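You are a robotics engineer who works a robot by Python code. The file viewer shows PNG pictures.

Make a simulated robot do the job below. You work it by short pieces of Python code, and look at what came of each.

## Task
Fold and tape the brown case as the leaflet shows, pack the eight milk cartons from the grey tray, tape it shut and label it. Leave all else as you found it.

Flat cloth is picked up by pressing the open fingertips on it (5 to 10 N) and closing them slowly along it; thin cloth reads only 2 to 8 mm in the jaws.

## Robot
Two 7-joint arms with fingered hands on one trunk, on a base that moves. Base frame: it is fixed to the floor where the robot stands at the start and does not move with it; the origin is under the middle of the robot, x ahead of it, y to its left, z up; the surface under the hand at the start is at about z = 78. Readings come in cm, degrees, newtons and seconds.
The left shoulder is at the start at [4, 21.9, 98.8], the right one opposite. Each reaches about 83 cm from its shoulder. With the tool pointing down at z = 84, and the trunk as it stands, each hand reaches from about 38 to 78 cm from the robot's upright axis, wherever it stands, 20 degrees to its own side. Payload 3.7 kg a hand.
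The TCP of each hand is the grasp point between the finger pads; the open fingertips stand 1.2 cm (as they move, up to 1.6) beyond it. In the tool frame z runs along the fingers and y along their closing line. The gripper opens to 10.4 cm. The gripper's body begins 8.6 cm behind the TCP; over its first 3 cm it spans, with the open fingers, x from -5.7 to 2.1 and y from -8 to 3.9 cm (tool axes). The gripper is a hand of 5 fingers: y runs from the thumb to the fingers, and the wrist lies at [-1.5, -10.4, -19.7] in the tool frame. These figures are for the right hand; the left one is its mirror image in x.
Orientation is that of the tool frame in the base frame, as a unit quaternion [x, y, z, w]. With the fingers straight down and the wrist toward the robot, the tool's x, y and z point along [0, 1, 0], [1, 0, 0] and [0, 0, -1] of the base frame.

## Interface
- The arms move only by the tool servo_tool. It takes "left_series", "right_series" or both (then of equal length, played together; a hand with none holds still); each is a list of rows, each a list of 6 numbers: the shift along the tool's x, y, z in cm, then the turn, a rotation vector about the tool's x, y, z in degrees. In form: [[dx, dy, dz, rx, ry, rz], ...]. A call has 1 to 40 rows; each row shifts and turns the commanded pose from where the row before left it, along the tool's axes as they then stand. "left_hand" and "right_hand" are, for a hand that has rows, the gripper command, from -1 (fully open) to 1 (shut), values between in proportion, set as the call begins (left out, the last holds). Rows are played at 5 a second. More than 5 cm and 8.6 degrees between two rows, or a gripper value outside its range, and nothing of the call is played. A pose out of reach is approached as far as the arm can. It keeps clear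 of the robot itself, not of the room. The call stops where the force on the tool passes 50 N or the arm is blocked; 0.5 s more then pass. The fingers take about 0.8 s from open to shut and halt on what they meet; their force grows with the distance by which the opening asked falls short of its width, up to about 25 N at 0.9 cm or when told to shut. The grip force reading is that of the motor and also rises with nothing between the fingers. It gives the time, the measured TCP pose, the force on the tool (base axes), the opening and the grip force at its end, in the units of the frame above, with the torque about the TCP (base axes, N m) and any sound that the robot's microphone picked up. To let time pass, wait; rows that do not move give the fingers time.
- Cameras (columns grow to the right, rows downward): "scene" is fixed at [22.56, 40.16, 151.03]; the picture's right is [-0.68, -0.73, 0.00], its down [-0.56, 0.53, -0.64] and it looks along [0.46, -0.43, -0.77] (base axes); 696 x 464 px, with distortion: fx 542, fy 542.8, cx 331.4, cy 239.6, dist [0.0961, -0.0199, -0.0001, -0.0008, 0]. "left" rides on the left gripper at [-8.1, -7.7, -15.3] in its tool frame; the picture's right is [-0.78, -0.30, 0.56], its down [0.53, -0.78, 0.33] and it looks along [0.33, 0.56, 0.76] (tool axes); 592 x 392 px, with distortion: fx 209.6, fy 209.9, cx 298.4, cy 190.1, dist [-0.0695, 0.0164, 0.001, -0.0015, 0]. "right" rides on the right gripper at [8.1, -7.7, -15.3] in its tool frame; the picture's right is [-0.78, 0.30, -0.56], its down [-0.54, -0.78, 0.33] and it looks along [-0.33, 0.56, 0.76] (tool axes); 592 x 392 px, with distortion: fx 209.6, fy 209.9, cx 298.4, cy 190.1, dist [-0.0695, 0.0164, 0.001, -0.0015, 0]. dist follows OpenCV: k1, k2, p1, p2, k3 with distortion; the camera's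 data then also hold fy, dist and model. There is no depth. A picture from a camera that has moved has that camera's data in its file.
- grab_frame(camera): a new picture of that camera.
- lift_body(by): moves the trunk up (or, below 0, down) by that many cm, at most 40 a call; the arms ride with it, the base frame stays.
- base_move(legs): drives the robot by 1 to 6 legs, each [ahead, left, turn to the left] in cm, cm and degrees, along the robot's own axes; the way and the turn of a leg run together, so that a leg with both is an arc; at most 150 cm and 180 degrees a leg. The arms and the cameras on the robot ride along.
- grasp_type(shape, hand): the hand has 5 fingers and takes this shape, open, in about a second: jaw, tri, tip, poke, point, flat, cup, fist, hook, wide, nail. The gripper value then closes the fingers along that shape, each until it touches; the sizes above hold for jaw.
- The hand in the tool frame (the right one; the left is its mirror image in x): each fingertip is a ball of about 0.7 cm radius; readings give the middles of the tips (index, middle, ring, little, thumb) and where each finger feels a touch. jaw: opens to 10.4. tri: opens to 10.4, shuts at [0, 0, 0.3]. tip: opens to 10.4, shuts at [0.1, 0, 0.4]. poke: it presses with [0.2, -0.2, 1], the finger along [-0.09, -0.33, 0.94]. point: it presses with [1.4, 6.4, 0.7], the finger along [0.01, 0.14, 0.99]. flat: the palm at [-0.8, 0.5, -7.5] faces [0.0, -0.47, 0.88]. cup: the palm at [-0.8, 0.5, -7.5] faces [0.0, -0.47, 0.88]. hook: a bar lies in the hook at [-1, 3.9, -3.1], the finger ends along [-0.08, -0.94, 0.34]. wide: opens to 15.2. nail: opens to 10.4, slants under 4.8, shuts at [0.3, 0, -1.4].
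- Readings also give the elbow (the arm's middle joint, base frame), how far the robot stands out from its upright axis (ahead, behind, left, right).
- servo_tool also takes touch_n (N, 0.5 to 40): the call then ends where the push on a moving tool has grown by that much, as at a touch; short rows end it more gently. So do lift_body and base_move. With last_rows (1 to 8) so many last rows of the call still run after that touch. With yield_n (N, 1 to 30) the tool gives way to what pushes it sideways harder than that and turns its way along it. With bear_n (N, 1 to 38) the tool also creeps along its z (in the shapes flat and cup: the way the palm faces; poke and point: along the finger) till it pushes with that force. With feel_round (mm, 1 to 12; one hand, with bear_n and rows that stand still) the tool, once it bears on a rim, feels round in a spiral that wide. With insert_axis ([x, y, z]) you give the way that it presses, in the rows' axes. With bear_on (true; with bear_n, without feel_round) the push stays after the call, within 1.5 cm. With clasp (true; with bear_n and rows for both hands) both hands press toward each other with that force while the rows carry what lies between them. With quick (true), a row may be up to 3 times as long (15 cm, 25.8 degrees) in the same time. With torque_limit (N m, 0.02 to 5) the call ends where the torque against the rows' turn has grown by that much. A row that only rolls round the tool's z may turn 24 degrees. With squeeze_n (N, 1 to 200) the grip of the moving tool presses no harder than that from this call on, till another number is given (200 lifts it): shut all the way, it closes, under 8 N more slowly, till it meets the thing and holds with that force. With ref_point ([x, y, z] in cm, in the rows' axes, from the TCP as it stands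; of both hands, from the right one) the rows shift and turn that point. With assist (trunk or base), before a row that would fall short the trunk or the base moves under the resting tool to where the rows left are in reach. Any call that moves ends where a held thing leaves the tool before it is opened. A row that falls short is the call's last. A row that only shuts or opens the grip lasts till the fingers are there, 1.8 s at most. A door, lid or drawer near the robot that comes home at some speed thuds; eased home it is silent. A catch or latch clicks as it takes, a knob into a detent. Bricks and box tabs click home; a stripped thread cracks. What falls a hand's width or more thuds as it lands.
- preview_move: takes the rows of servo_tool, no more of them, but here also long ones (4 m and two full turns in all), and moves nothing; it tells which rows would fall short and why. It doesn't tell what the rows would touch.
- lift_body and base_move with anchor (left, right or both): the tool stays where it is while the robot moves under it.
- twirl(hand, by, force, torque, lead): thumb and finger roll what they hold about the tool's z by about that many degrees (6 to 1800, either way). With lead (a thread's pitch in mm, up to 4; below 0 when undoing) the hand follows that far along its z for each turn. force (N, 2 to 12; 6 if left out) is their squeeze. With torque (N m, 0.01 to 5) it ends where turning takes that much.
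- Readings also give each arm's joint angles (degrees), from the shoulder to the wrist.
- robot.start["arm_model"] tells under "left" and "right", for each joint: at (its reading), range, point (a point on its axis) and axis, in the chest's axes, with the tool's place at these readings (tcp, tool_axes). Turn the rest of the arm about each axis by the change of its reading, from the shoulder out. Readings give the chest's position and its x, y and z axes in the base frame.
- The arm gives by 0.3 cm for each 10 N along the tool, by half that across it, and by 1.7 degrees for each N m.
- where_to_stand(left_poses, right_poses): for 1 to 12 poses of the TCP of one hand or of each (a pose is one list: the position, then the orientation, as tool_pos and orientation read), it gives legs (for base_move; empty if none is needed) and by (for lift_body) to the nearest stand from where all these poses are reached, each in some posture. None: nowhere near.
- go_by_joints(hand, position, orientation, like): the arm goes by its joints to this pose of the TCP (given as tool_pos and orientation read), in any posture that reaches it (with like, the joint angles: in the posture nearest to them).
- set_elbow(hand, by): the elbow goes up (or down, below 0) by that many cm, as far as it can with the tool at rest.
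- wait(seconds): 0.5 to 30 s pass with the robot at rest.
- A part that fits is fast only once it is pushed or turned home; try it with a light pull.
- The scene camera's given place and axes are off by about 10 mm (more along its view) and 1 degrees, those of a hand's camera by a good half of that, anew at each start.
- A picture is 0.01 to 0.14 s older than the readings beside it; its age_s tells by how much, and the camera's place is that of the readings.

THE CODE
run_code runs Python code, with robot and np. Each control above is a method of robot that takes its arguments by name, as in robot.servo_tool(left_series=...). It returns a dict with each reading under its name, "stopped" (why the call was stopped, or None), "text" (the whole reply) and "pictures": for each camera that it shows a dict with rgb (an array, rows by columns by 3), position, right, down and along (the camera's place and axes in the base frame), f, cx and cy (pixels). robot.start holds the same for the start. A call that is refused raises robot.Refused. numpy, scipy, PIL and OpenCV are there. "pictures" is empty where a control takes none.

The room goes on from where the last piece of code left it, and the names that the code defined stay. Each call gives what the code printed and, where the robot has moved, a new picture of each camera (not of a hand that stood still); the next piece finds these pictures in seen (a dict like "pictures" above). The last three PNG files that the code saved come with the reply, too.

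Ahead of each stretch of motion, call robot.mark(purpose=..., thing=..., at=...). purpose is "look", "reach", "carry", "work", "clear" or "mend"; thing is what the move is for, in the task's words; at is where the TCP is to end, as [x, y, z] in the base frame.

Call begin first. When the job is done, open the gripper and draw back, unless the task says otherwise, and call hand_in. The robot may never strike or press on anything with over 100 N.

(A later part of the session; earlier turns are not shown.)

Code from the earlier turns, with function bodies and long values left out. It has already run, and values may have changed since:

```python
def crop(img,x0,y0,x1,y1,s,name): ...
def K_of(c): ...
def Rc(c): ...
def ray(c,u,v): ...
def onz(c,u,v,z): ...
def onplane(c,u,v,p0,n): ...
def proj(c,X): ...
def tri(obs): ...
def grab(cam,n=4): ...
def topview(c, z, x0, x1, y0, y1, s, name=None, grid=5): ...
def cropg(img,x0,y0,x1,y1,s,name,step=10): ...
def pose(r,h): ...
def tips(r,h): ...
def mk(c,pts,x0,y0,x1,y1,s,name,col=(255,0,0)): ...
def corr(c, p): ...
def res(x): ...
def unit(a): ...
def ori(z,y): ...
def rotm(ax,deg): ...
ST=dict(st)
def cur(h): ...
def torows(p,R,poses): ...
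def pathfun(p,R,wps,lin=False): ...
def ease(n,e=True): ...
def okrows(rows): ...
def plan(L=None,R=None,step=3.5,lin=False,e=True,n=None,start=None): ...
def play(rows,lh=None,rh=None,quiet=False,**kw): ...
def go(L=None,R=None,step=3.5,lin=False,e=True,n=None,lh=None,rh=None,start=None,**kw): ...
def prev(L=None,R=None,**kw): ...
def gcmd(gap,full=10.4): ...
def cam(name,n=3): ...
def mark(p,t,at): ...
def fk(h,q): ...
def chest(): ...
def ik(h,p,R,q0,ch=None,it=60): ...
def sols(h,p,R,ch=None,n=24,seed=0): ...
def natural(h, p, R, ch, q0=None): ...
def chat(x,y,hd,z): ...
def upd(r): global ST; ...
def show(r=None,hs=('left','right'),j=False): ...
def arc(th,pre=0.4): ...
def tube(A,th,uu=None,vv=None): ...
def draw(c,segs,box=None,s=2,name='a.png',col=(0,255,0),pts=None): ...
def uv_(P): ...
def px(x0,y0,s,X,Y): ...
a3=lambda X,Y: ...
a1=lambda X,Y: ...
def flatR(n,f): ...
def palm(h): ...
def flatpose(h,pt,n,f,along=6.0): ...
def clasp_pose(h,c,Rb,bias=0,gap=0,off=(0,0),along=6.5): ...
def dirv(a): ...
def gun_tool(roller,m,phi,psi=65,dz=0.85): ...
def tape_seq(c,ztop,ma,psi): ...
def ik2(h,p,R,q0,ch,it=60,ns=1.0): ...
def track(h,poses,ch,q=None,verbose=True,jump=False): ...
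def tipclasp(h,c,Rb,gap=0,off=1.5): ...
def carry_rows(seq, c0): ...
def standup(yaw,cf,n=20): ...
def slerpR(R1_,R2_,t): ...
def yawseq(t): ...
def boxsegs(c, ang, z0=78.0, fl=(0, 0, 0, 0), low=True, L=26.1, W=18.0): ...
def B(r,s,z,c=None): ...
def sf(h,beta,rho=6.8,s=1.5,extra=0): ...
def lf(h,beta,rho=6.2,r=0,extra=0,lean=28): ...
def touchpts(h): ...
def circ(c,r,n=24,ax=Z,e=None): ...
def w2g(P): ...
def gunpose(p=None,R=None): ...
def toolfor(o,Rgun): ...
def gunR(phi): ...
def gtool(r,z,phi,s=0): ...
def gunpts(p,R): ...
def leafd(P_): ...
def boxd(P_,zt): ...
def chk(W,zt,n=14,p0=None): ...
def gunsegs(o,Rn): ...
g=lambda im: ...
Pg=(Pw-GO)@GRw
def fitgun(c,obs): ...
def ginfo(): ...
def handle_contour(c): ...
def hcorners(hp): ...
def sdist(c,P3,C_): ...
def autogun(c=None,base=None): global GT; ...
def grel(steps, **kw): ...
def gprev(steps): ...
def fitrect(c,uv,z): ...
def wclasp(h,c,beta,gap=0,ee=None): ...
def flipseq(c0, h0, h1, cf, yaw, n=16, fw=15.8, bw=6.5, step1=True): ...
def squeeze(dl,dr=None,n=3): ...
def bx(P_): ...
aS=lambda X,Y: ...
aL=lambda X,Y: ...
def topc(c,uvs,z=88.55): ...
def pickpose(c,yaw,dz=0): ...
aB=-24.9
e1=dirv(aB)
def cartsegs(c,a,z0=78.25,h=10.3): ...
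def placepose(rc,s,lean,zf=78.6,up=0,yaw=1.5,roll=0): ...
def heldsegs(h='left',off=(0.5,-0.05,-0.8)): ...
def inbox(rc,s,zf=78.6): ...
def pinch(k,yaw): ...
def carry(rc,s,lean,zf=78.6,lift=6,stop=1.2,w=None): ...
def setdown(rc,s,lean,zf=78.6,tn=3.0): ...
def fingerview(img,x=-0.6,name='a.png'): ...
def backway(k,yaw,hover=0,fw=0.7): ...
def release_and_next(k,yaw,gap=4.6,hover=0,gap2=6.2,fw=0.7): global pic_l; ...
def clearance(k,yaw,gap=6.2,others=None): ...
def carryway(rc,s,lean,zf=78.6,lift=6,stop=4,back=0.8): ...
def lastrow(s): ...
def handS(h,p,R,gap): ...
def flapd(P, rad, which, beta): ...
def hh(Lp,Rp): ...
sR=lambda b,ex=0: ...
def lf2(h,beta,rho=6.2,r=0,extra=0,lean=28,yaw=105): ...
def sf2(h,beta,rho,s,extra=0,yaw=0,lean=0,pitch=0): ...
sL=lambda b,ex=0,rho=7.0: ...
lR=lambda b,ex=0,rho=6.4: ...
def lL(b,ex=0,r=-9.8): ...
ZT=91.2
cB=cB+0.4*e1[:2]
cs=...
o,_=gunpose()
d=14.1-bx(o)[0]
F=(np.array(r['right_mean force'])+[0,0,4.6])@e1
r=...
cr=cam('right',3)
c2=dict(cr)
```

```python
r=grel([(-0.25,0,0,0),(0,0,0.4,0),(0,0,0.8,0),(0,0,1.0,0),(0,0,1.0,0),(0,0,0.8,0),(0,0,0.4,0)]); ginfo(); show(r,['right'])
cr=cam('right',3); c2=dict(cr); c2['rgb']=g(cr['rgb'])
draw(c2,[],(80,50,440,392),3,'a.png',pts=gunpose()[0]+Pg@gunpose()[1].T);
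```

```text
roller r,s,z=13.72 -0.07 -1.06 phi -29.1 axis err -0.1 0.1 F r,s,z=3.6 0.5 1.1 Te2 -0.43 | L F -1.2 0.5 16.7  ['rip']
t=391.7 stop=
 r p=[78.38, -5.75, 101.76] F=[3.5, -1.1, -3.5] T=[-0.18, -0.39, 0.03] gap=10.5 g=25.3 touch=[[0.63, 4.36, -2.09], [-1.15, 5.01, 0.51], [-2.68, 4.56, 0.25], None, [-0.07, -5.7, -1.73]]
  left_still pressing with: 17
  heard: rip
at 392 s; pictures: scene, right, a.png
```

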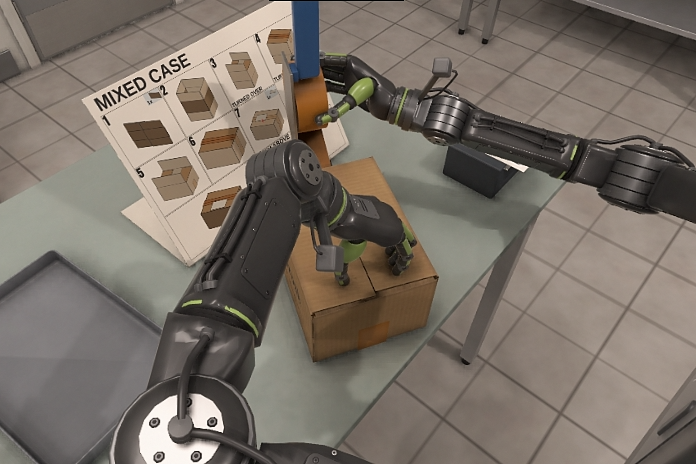

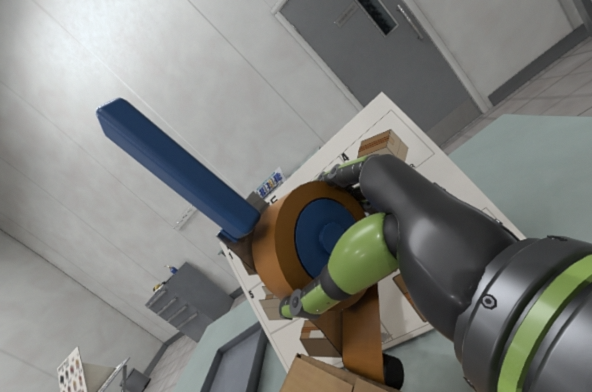

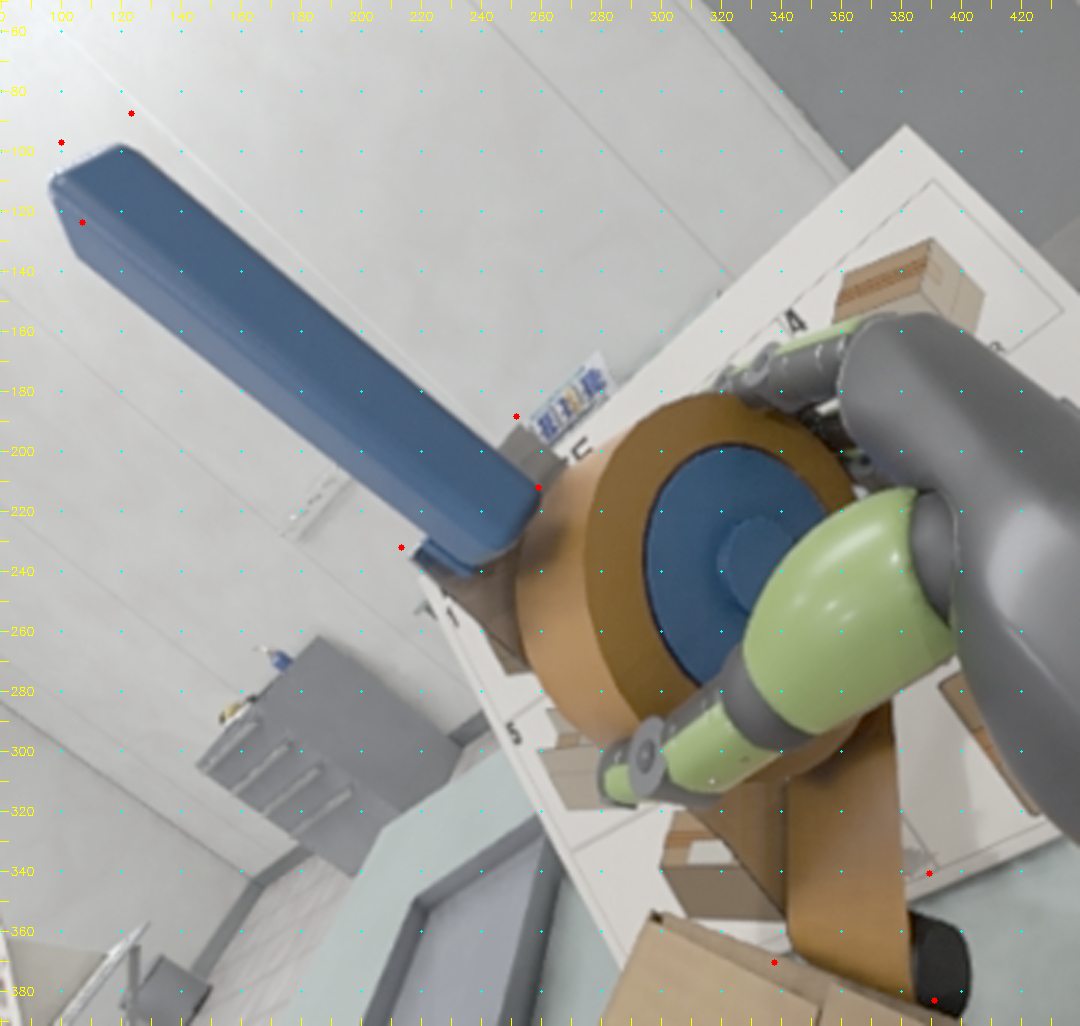

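```python
GT=fitgun(cr,{0:(96,112),1:(121,97.5),2:(105,135.5),3:(259.5,215),4:(216,235.5),5:(253.5,191),7:(392.5,371.5)}); ginfo()
o,_=gunpose(); dz=1.05-(o[2]-ZT); print(dz)
r=grel([(0,0,0.40*dz,1),(-0.2,0,0.30*dz,2),(-0.45,0,0.2*dz,3),(-0.7,0,0.1*dz,4),(-0.9,0,0,4),(-0.6,0,0,2),(0,0,0,0)]); ginfo(); show(r,['right'])
cr=cam('right',3); c2=dict(cr); c2['rgb']=g(cr['rgb']); cs=cam('scene',3)
draw(c2,[],(80,50,440,392),3,'a.png',pts=gunpose()[0]+Pg@gunpose()[1].T); draw(cs,gunsegs(*gunpose()),(260,60,400,220),6,'b.png');
```

```text
fit [-0.85  0.25  0.73 -2.06 -1.25 -2.71] 1.7
roller r,s,z=14.65 0.30 -1.54 phi -26.2 axis err 1.3 -0.2 F r,s,z=3.6 0.5 1.1 Te2 -0.43 | L F -1.2 0.5 16.7  ['rip']
2.5931087674395767
roller r,s,z=11.56 0.33 1.28 phi -11.2 axis err 1.5 -0.2 F r,s,z=0.5 -0.1 1.1 Te2 -0.04 | L F -1.5 -0.4 16.3  []
t=393.5 stop=
 r p=[72.61, -2.97, 105.56] F=[0.4, -0.3, -3.5] T=[-0.03, -0.03, 0.0] gap=10.36 g=25.1 touch=[[0.53, 4.45, -2.17], [-1.12, 5.03, 0.53], [-2.61, 4.53, 0.17], None, [0.05, -5.79, -1.64]]
  left_still pressing with: 17
at 393 s; pictures: scene, right, a.png, b.png
```

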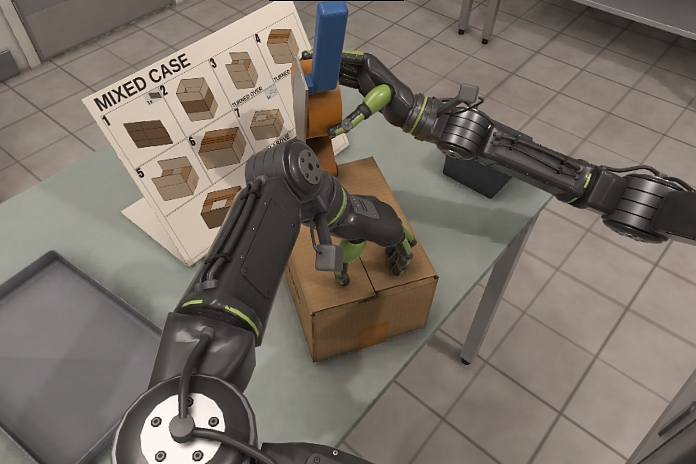

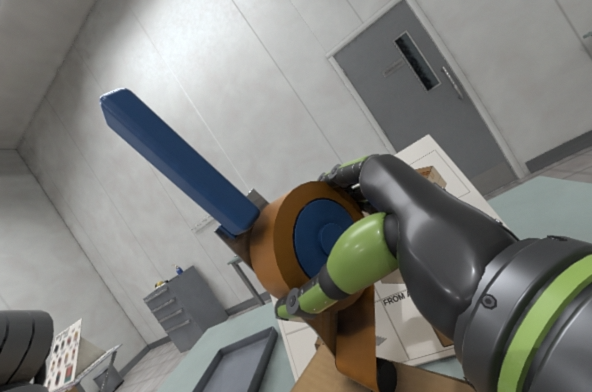

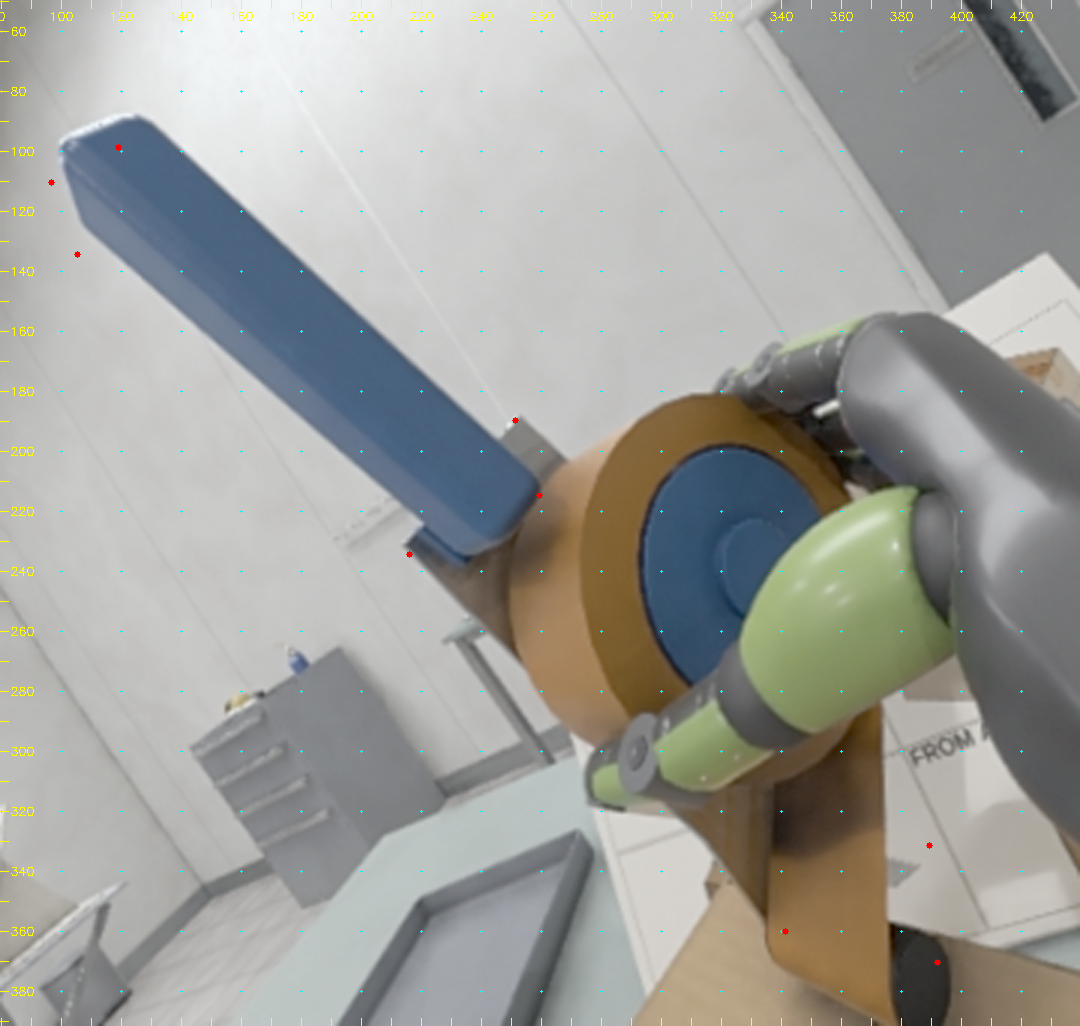

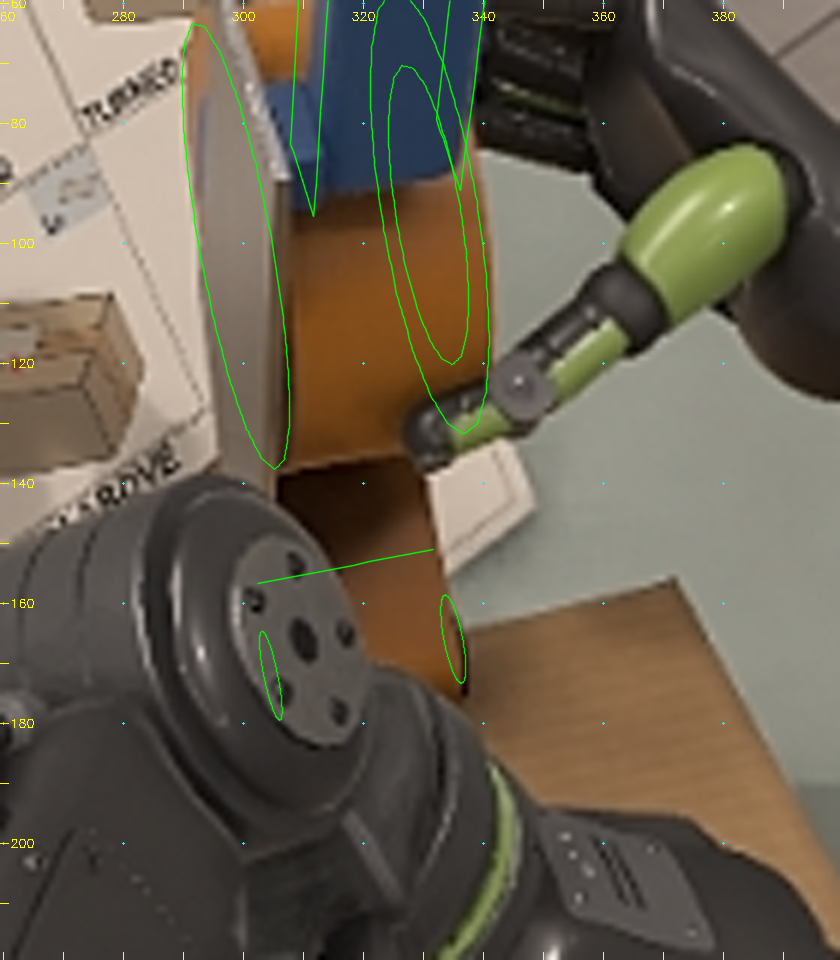

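```python
GT=fitgun(cr,{0:(100,98),1:(125.5,87.5),2:(107.5,124),3:(259.5,211),4:(214,231),5:(253,189),7:(386,376.5),8:(335.5,363)}); ginfo()
r=grel([(0.1,-0.1,-0.25,2),(0.1,-0.05,-0.2,2),(0,0,0,0),(0,0,0,0)]); ginfo(); print(r['right_mean force'])
```

```text
fit [-0.42 -0.25  0.94 -2.04  0.4  -0.48] 1.7
roller r,s,z=10.90 0.54 1.42 phi -13.5 axis err 0.7 1.2 F r,s,z=0.5 -0.1 1.1 Te2 -0.04 | L F -1.5 -0.4 16.3  []
roller r,s,z=11.17 0.24 1.20 phi -9.2 axis err 0.5 1.5 F r,s,z=1.0 0.2 8.2 Te2 0.02 | L F -1.0 -0.0 17.2  ['snap, rip']
[0.37, -0.13, 2.16]
at 395 s; pictures: scene, right
```

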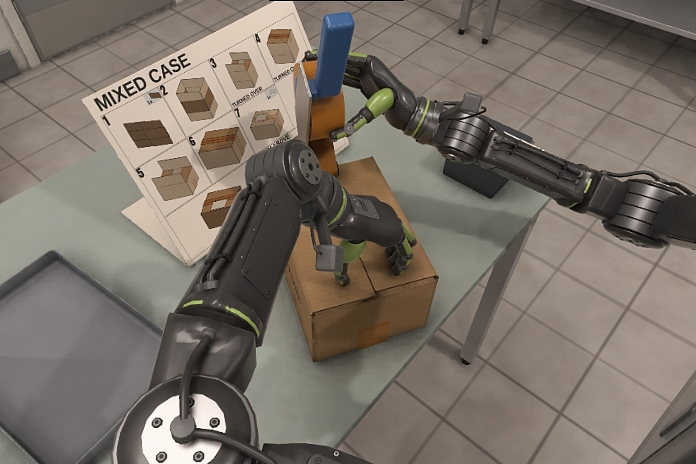

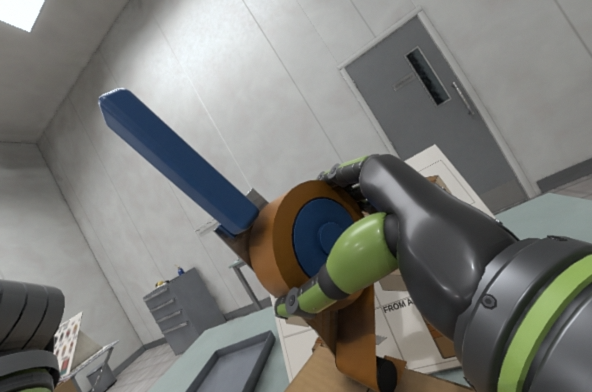

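```python
cr=cam('right',6); cs=cam('scene',6); cl=cam('left',3)
cropg(g(cr['rgb']),280,270,460,392,7,'a.png'); cropg(g(cs['rgb']),290,120,390,200,10,'b.png'); cropg(cl['rgb'],0,0,592,392,2,'c.png');
```

```text
at 395 s; pictures: a.png, b.png, c.png
```

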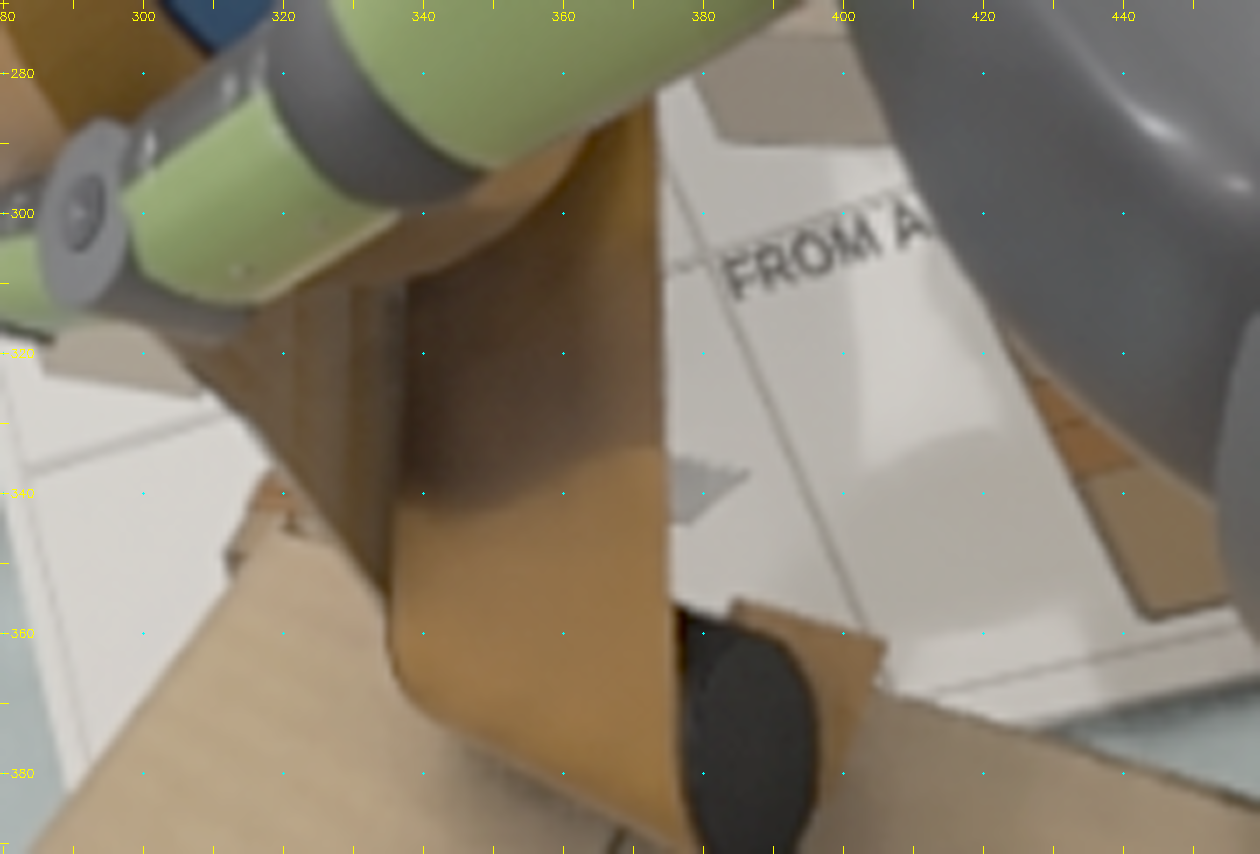

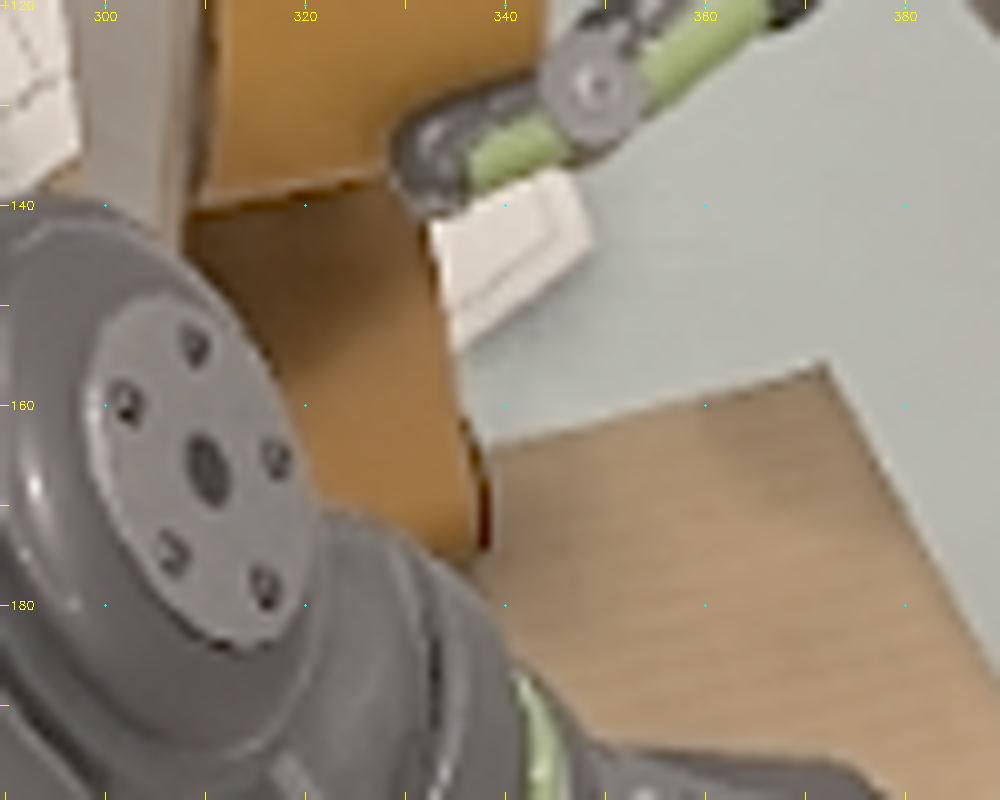

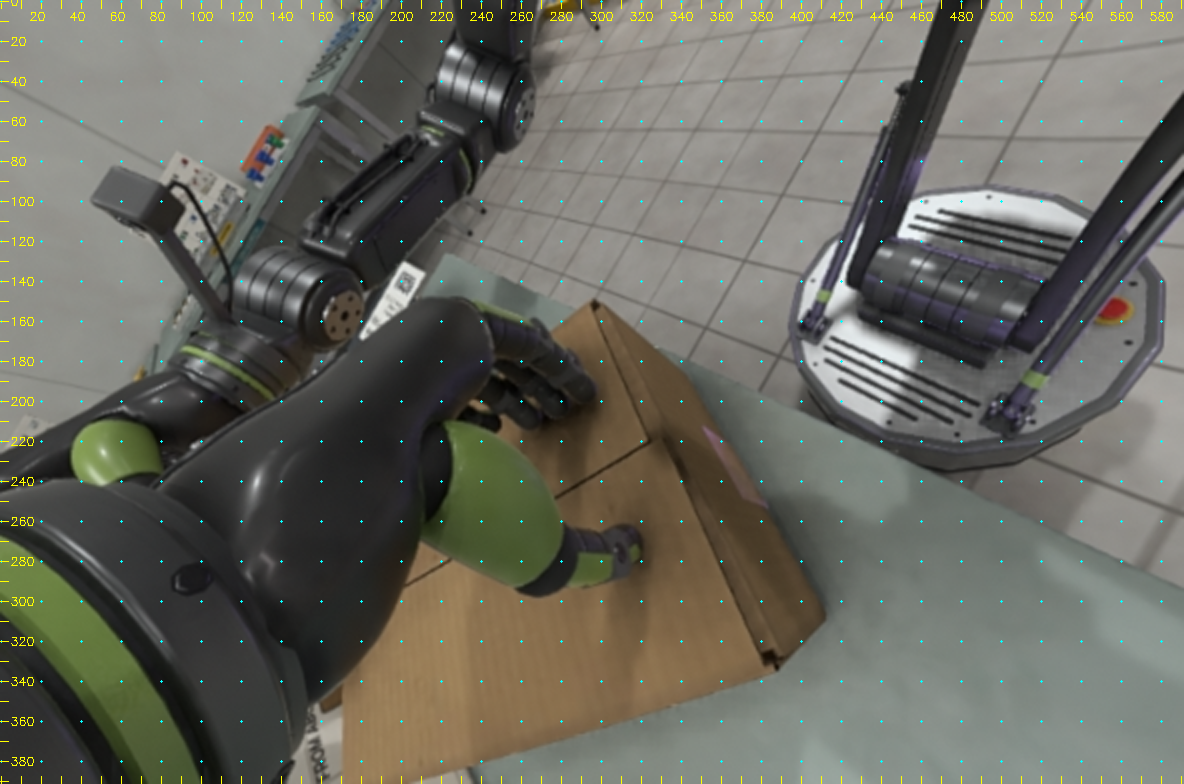

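```python
o_top,Rn_top=gunpose(); GTtop=GT
mark('mend','tape on the top seam',gtool(15.4,ZT-5.3,-28)[0])
r=grel([(0,0,0.5,0),(0.2,0,0.8,-1),(0.5,0,0.8,-2),(0.8,0,0.4,-2)]); ginfo()
cr=cam('right',4); cs=cam('scene',4)
cropg(g(cr['rgb']),280,270,460,392,7,'a.png'); cropg(g(cs['rgb']),290,120,390,200,10,'b.png');
```

```text
roller r,s,z=12.60 0.36 3.49 phi -14.0 axis err 0.2 1.4 F r,s,z=0.2 -0.2 0.8 Te2 -0.01 | L F -1.2 -0.1 16.8  []
at 396 s; pictures: scene, right, a.png, b.png
```

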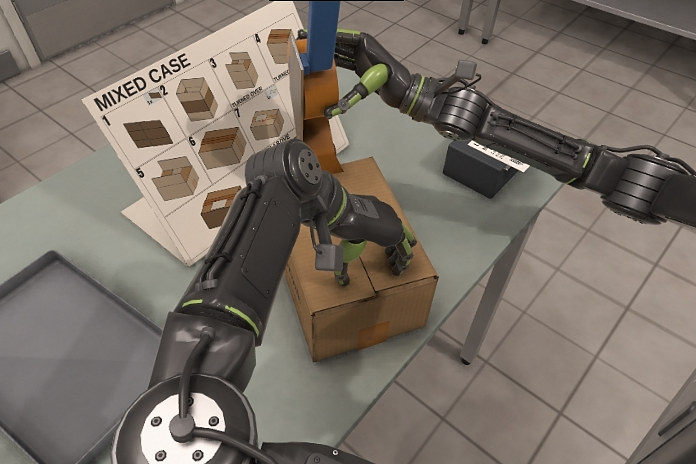

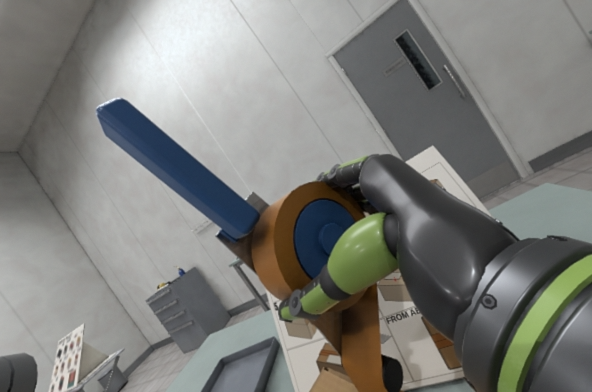

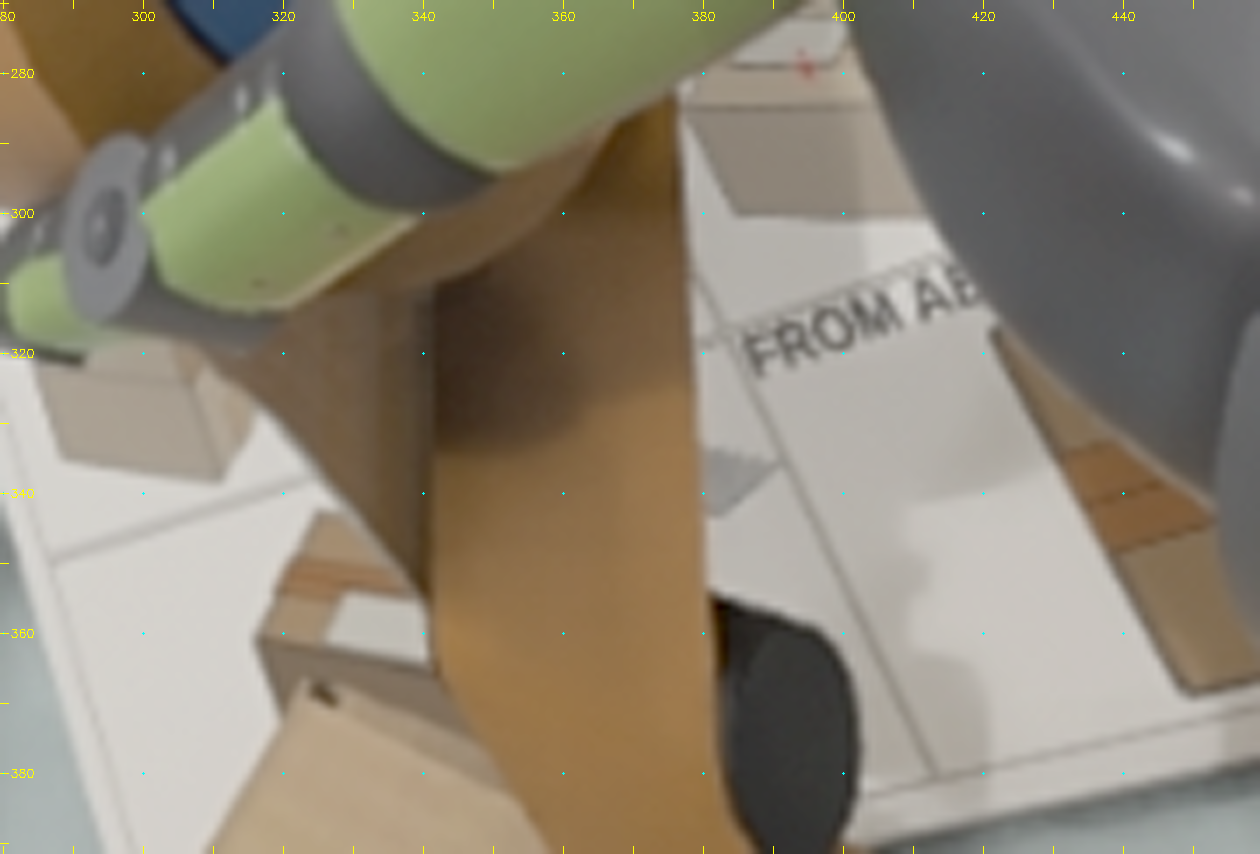

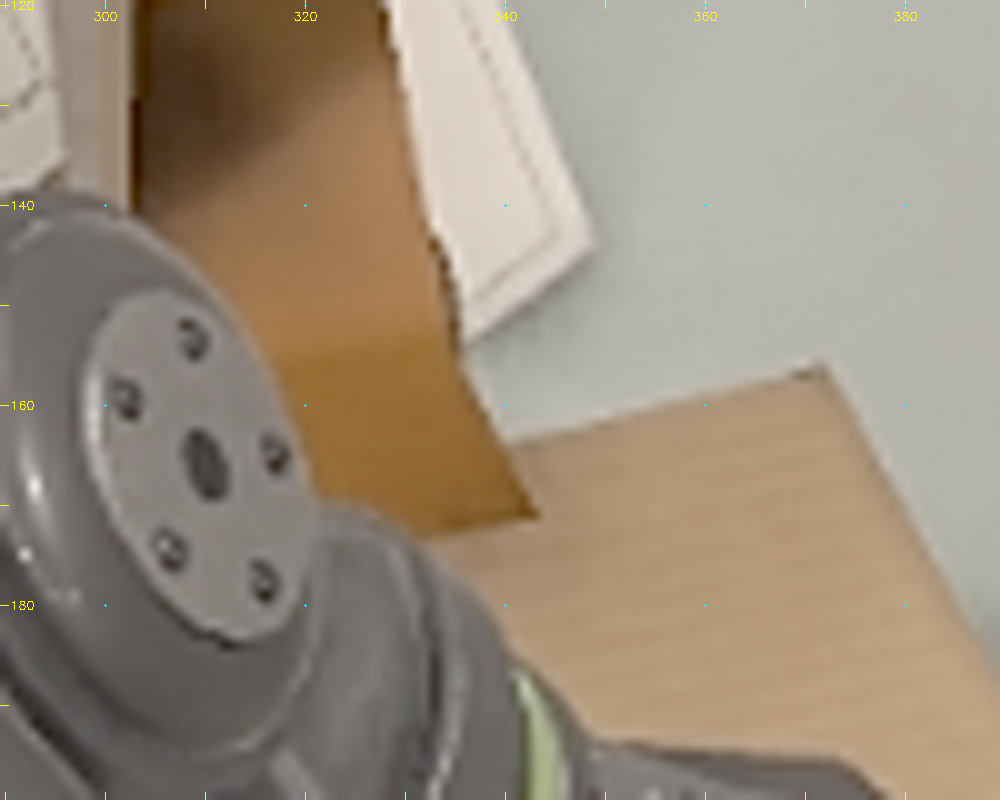

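```python
print(bx(onz(cs,343.3,171.2,ZT)))
GT=fitgun(cr,{0:(96,112),1:(121,97.5),2:(105,135.5),3:(259.5,215),4:(216,235.5),5:(253.5,191),7:(392.5,376)}) if False else GT
r=go(R=[gtool(15.0,ZT+2.2,-20,0.2),gtool(15.7,ZT-1.5,-26,0.2),gtool(15.2,ZT-5.3,-28,0.2)],step=1.5,quiet=True); ginfo()
cr=cam('right',4); cs=cam('scene',4); c2=dict(cr); c2['rgb']=g(cr['rgb'])
draw(c2,[],(80,50,440,392),3,'a.png',pts=gunpose()[0]+Pg@gunpose()[1].T); cropg(g(cs['rgb']),290,120,390,200,10,'b.png');
```

```text
[11.23 -3.5  91.2 ]
roller r,s,z=15.15 0.05 -5.39 phi -28.2 axis err 0.3 -0.2 F r,s,z=0.5 -0.6 -0.3 Te2 -0.04 | L F -0.7 0.4 16.4  ['snap']
at 398 s; pictures: scene, right, a.png, b.png
```

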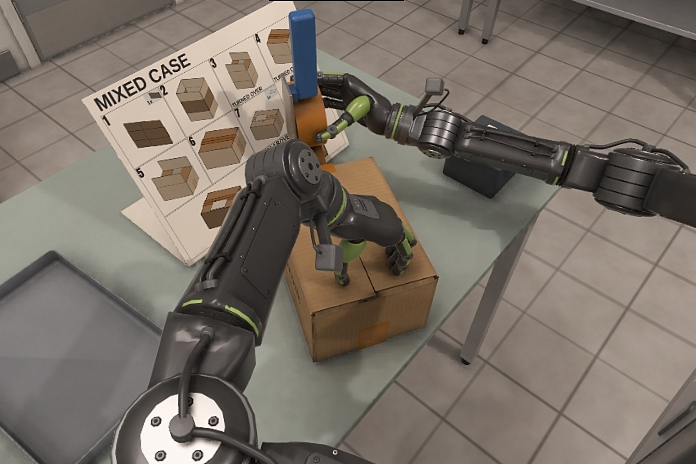

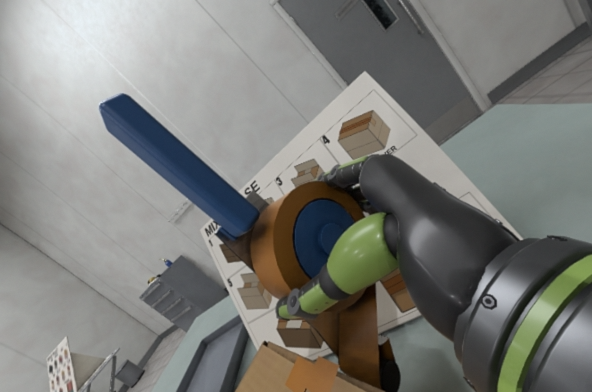

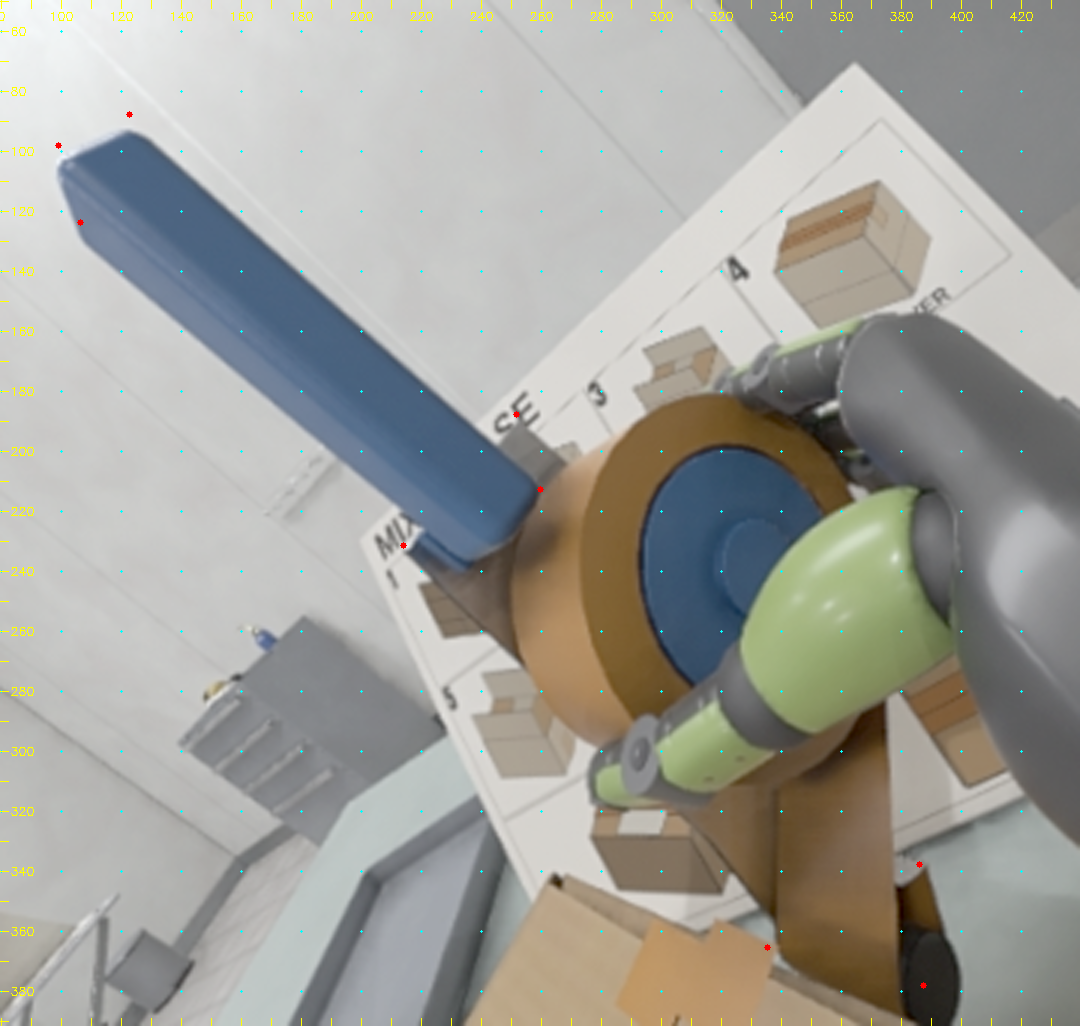

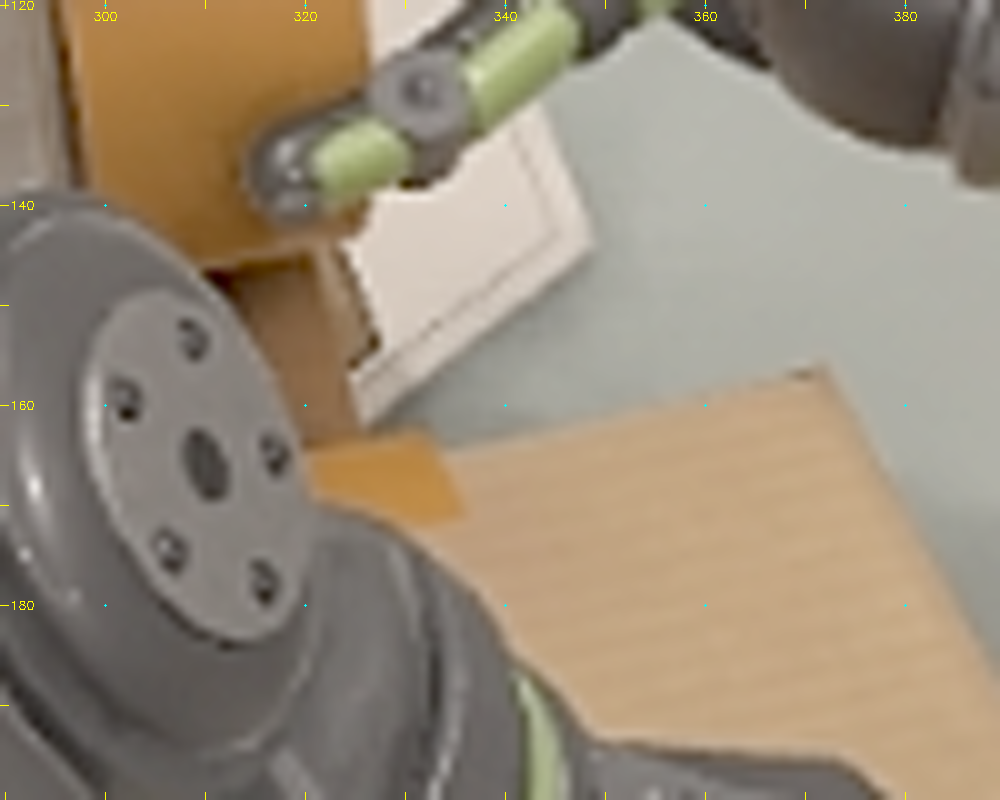

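```python
GT=fitgun(cr,{0:(99,106),1:(123.5,92.5),2:(107,129),3:(259.5,213),4:(214.5,233.5),5:(253,189.5),6:(388,338),7:(389.5,376)}); ginfo()
o,Rn=gunpose(); CMD=np.array([*(bx(o)-[0,0,ZT]),np.degrees(np.arctan2(-Rn[:,0]@e1,Rn[2,0]))]); print(CMD)
def gcmdpath(pts,**kw):
    global CMD
    st_=[]
    for q_ in pts:
        q_=np.array(q_,float); st_.append(tuple(q_-CMD)); CMD=q_
    r=grel(st_,**kw); ginfo(); return r
s0=0.25
mark('work','tape on the top seam',gtool(6,ZT+1,0)[0])
r=gcmdpath([(14.7,s0,-5.4,-27),(14.2,s0,-5.4,-27),(13.8,s0,-5.4,-27),(13.5,s0,-5.4,-27),(13.5,s0,-5.4,-27),(13.5,s0,-5.4,-27)]); print(r['right_mean force'])
```

```text
fit [-0.61 -0.12  0.83 -2.28 -0.73 -1.08] 1.6
roller r,s,z=15.33 -0.06 -5.54 phi -27.6 axis err 0.8 -1.2 F r,s,z=0.5 -0.6 -0.3 Te2 -0.04 | L F -0.7 0.4 16.4  ['snap']
[ 15.33        -0.06        -5.54       -27.55504267]
roller r,s,z=13.69 0.31 -5.36 phi -26.5 axis err 0.9 -0.9 F r,s,z=3.8 -0.0 0.4 Te2 -0.51 | L F -1.8 1.7 15.4  ['rip']
[3.39, -1.45, -4.33]
at 400 s; pictures: scene, right
```

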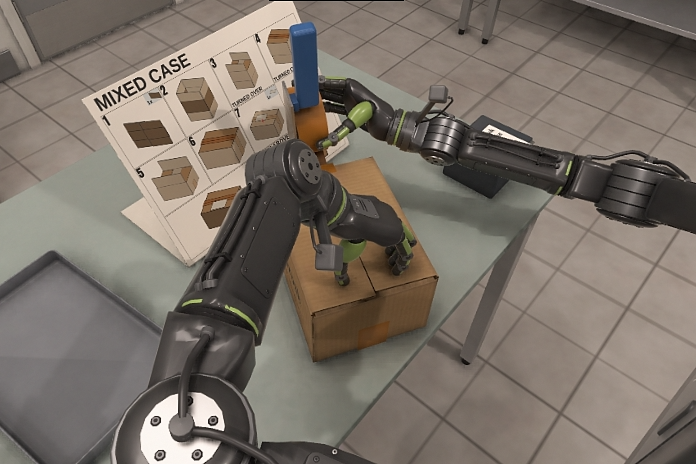

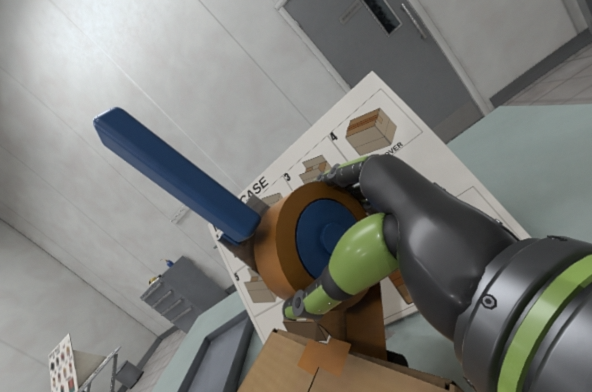

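```python
r=gcmdpath([(13.45,s0,-4.9,-27),(13.45,s0,-4.0,-27),(13.45,s0,-3.0,-27),(13.45,s0,-2.0,-27),(13.45,s0,-1.2,-27),(13.45,s0,-0.6,-27),(13.45,s0,-0.15,-27),(13.4,s0,0.2,-27),(13.3,s0,0.45,-27)])
cr=cam('right',3); c2=dict(cr); c2['rgb']=g(cr['rgb'])
draw(c2,[],(80,50,440,392),3,'a.png',pts=gunpose()[0]+Pg@gunpose()[1].T);
```

```text
roller r,s,z=13.70 0.36 0.67 phi -26.2 axis err 1.0 -0.8 F r,s,z=6.8 0.5 2.8 Te2 -0.54 | L F -1.5 0.1 16.6  ['rip, rip']
at 402 s; pictures: scene, right, a.png
```

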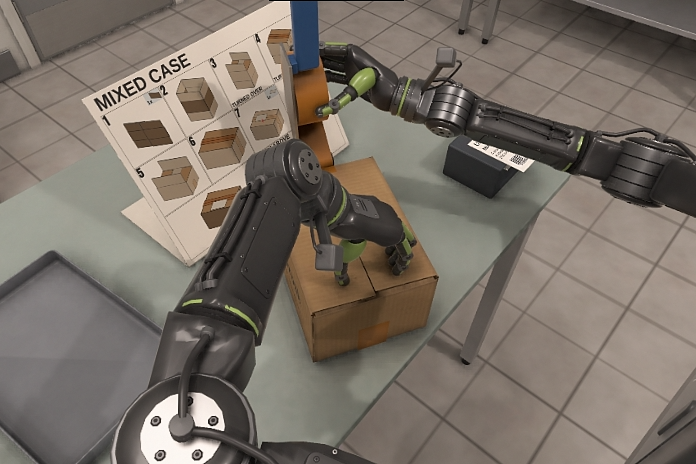

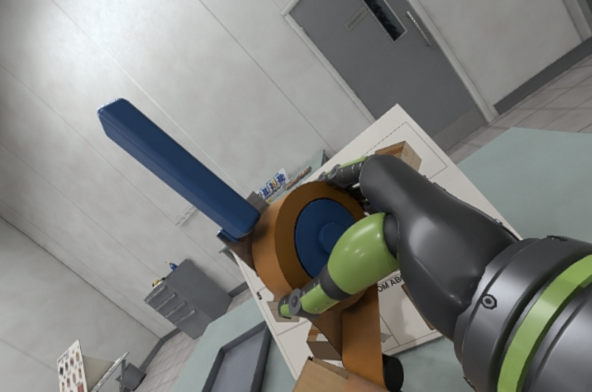

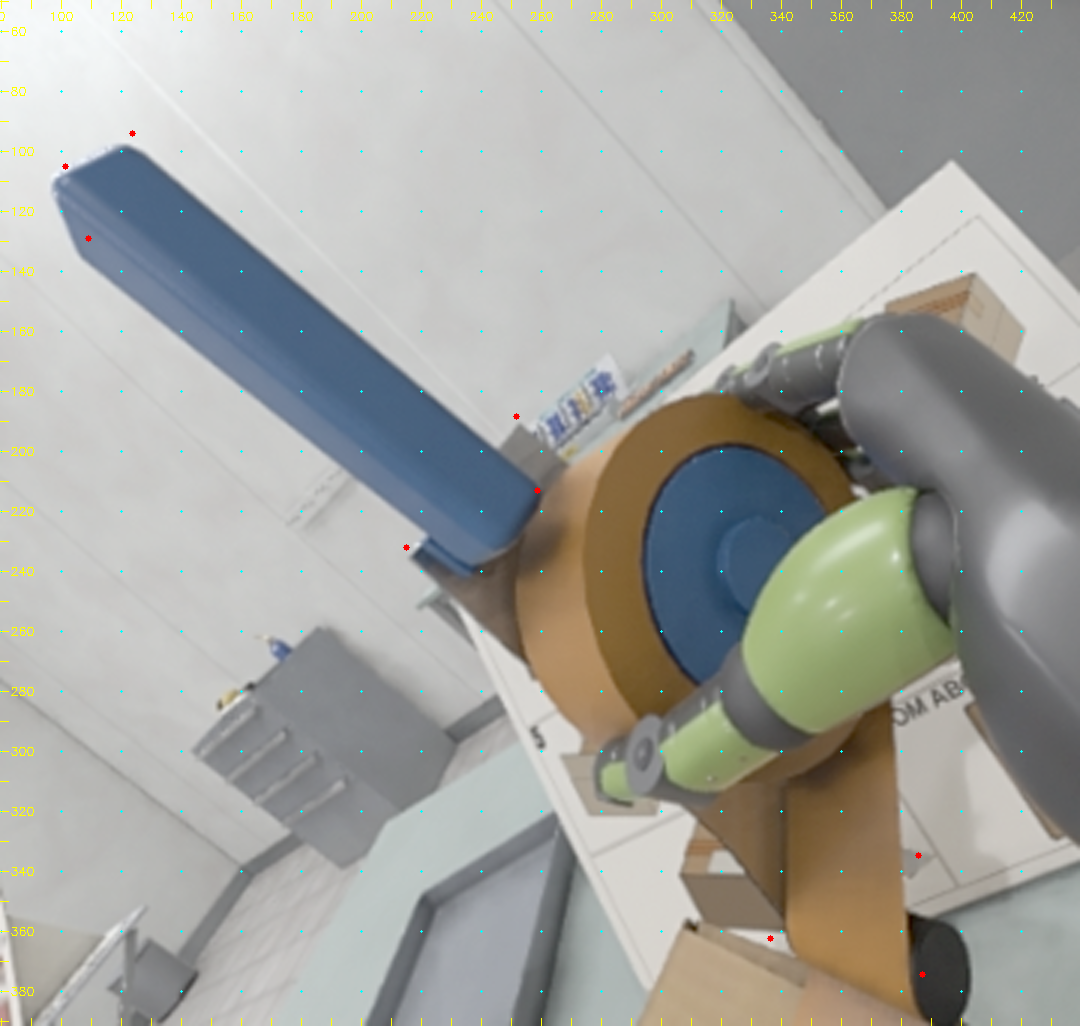

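```python
r=gcmdpath([(13.12,s0,0.68,-27),(12.85,s0,0.83,-27),(12.5,s0,0.92,-26),(12.1,s0,0.96,-24),(11.6,s0,0.98,-21),(11.0,s0,1.0,-17),(10.3,s0,1.0,-13)])
snd=str(ST.get('heard'))
Fz=ST['right_wrist_force'][2]+4.6
if 'snap' not in snd and 4<Fz<14:
    r=gcmdpath([(9.4,s0,1.0,-9),(8.3,s0,1.0,-5),(7.2,s0,1.0,-2),(6.3,s0,1.0,0)])
cr=cam('right',3); cs=cam('scene',3); c2=dict(cr); c2['rgb']=g(cr['rgb'])
draw(c2,[],(80,50,440,392),3,'a.png',pts=gunpose()[0]+Pg@gunpose()[1].T); cropg(g(cs['rgb']),270,80,430,260,6,'b.png');
```

```text
roller r,s,z=10.41 0.45 1.19 phi -13.2 axis err 0.9 -0.8 F r,s,z=-0.2 -1.1 2.5 Te2 0.06 | L F 0.2 0.3 16.7  []
at 404 s; pictures: scene, right, a.png, b.png
```

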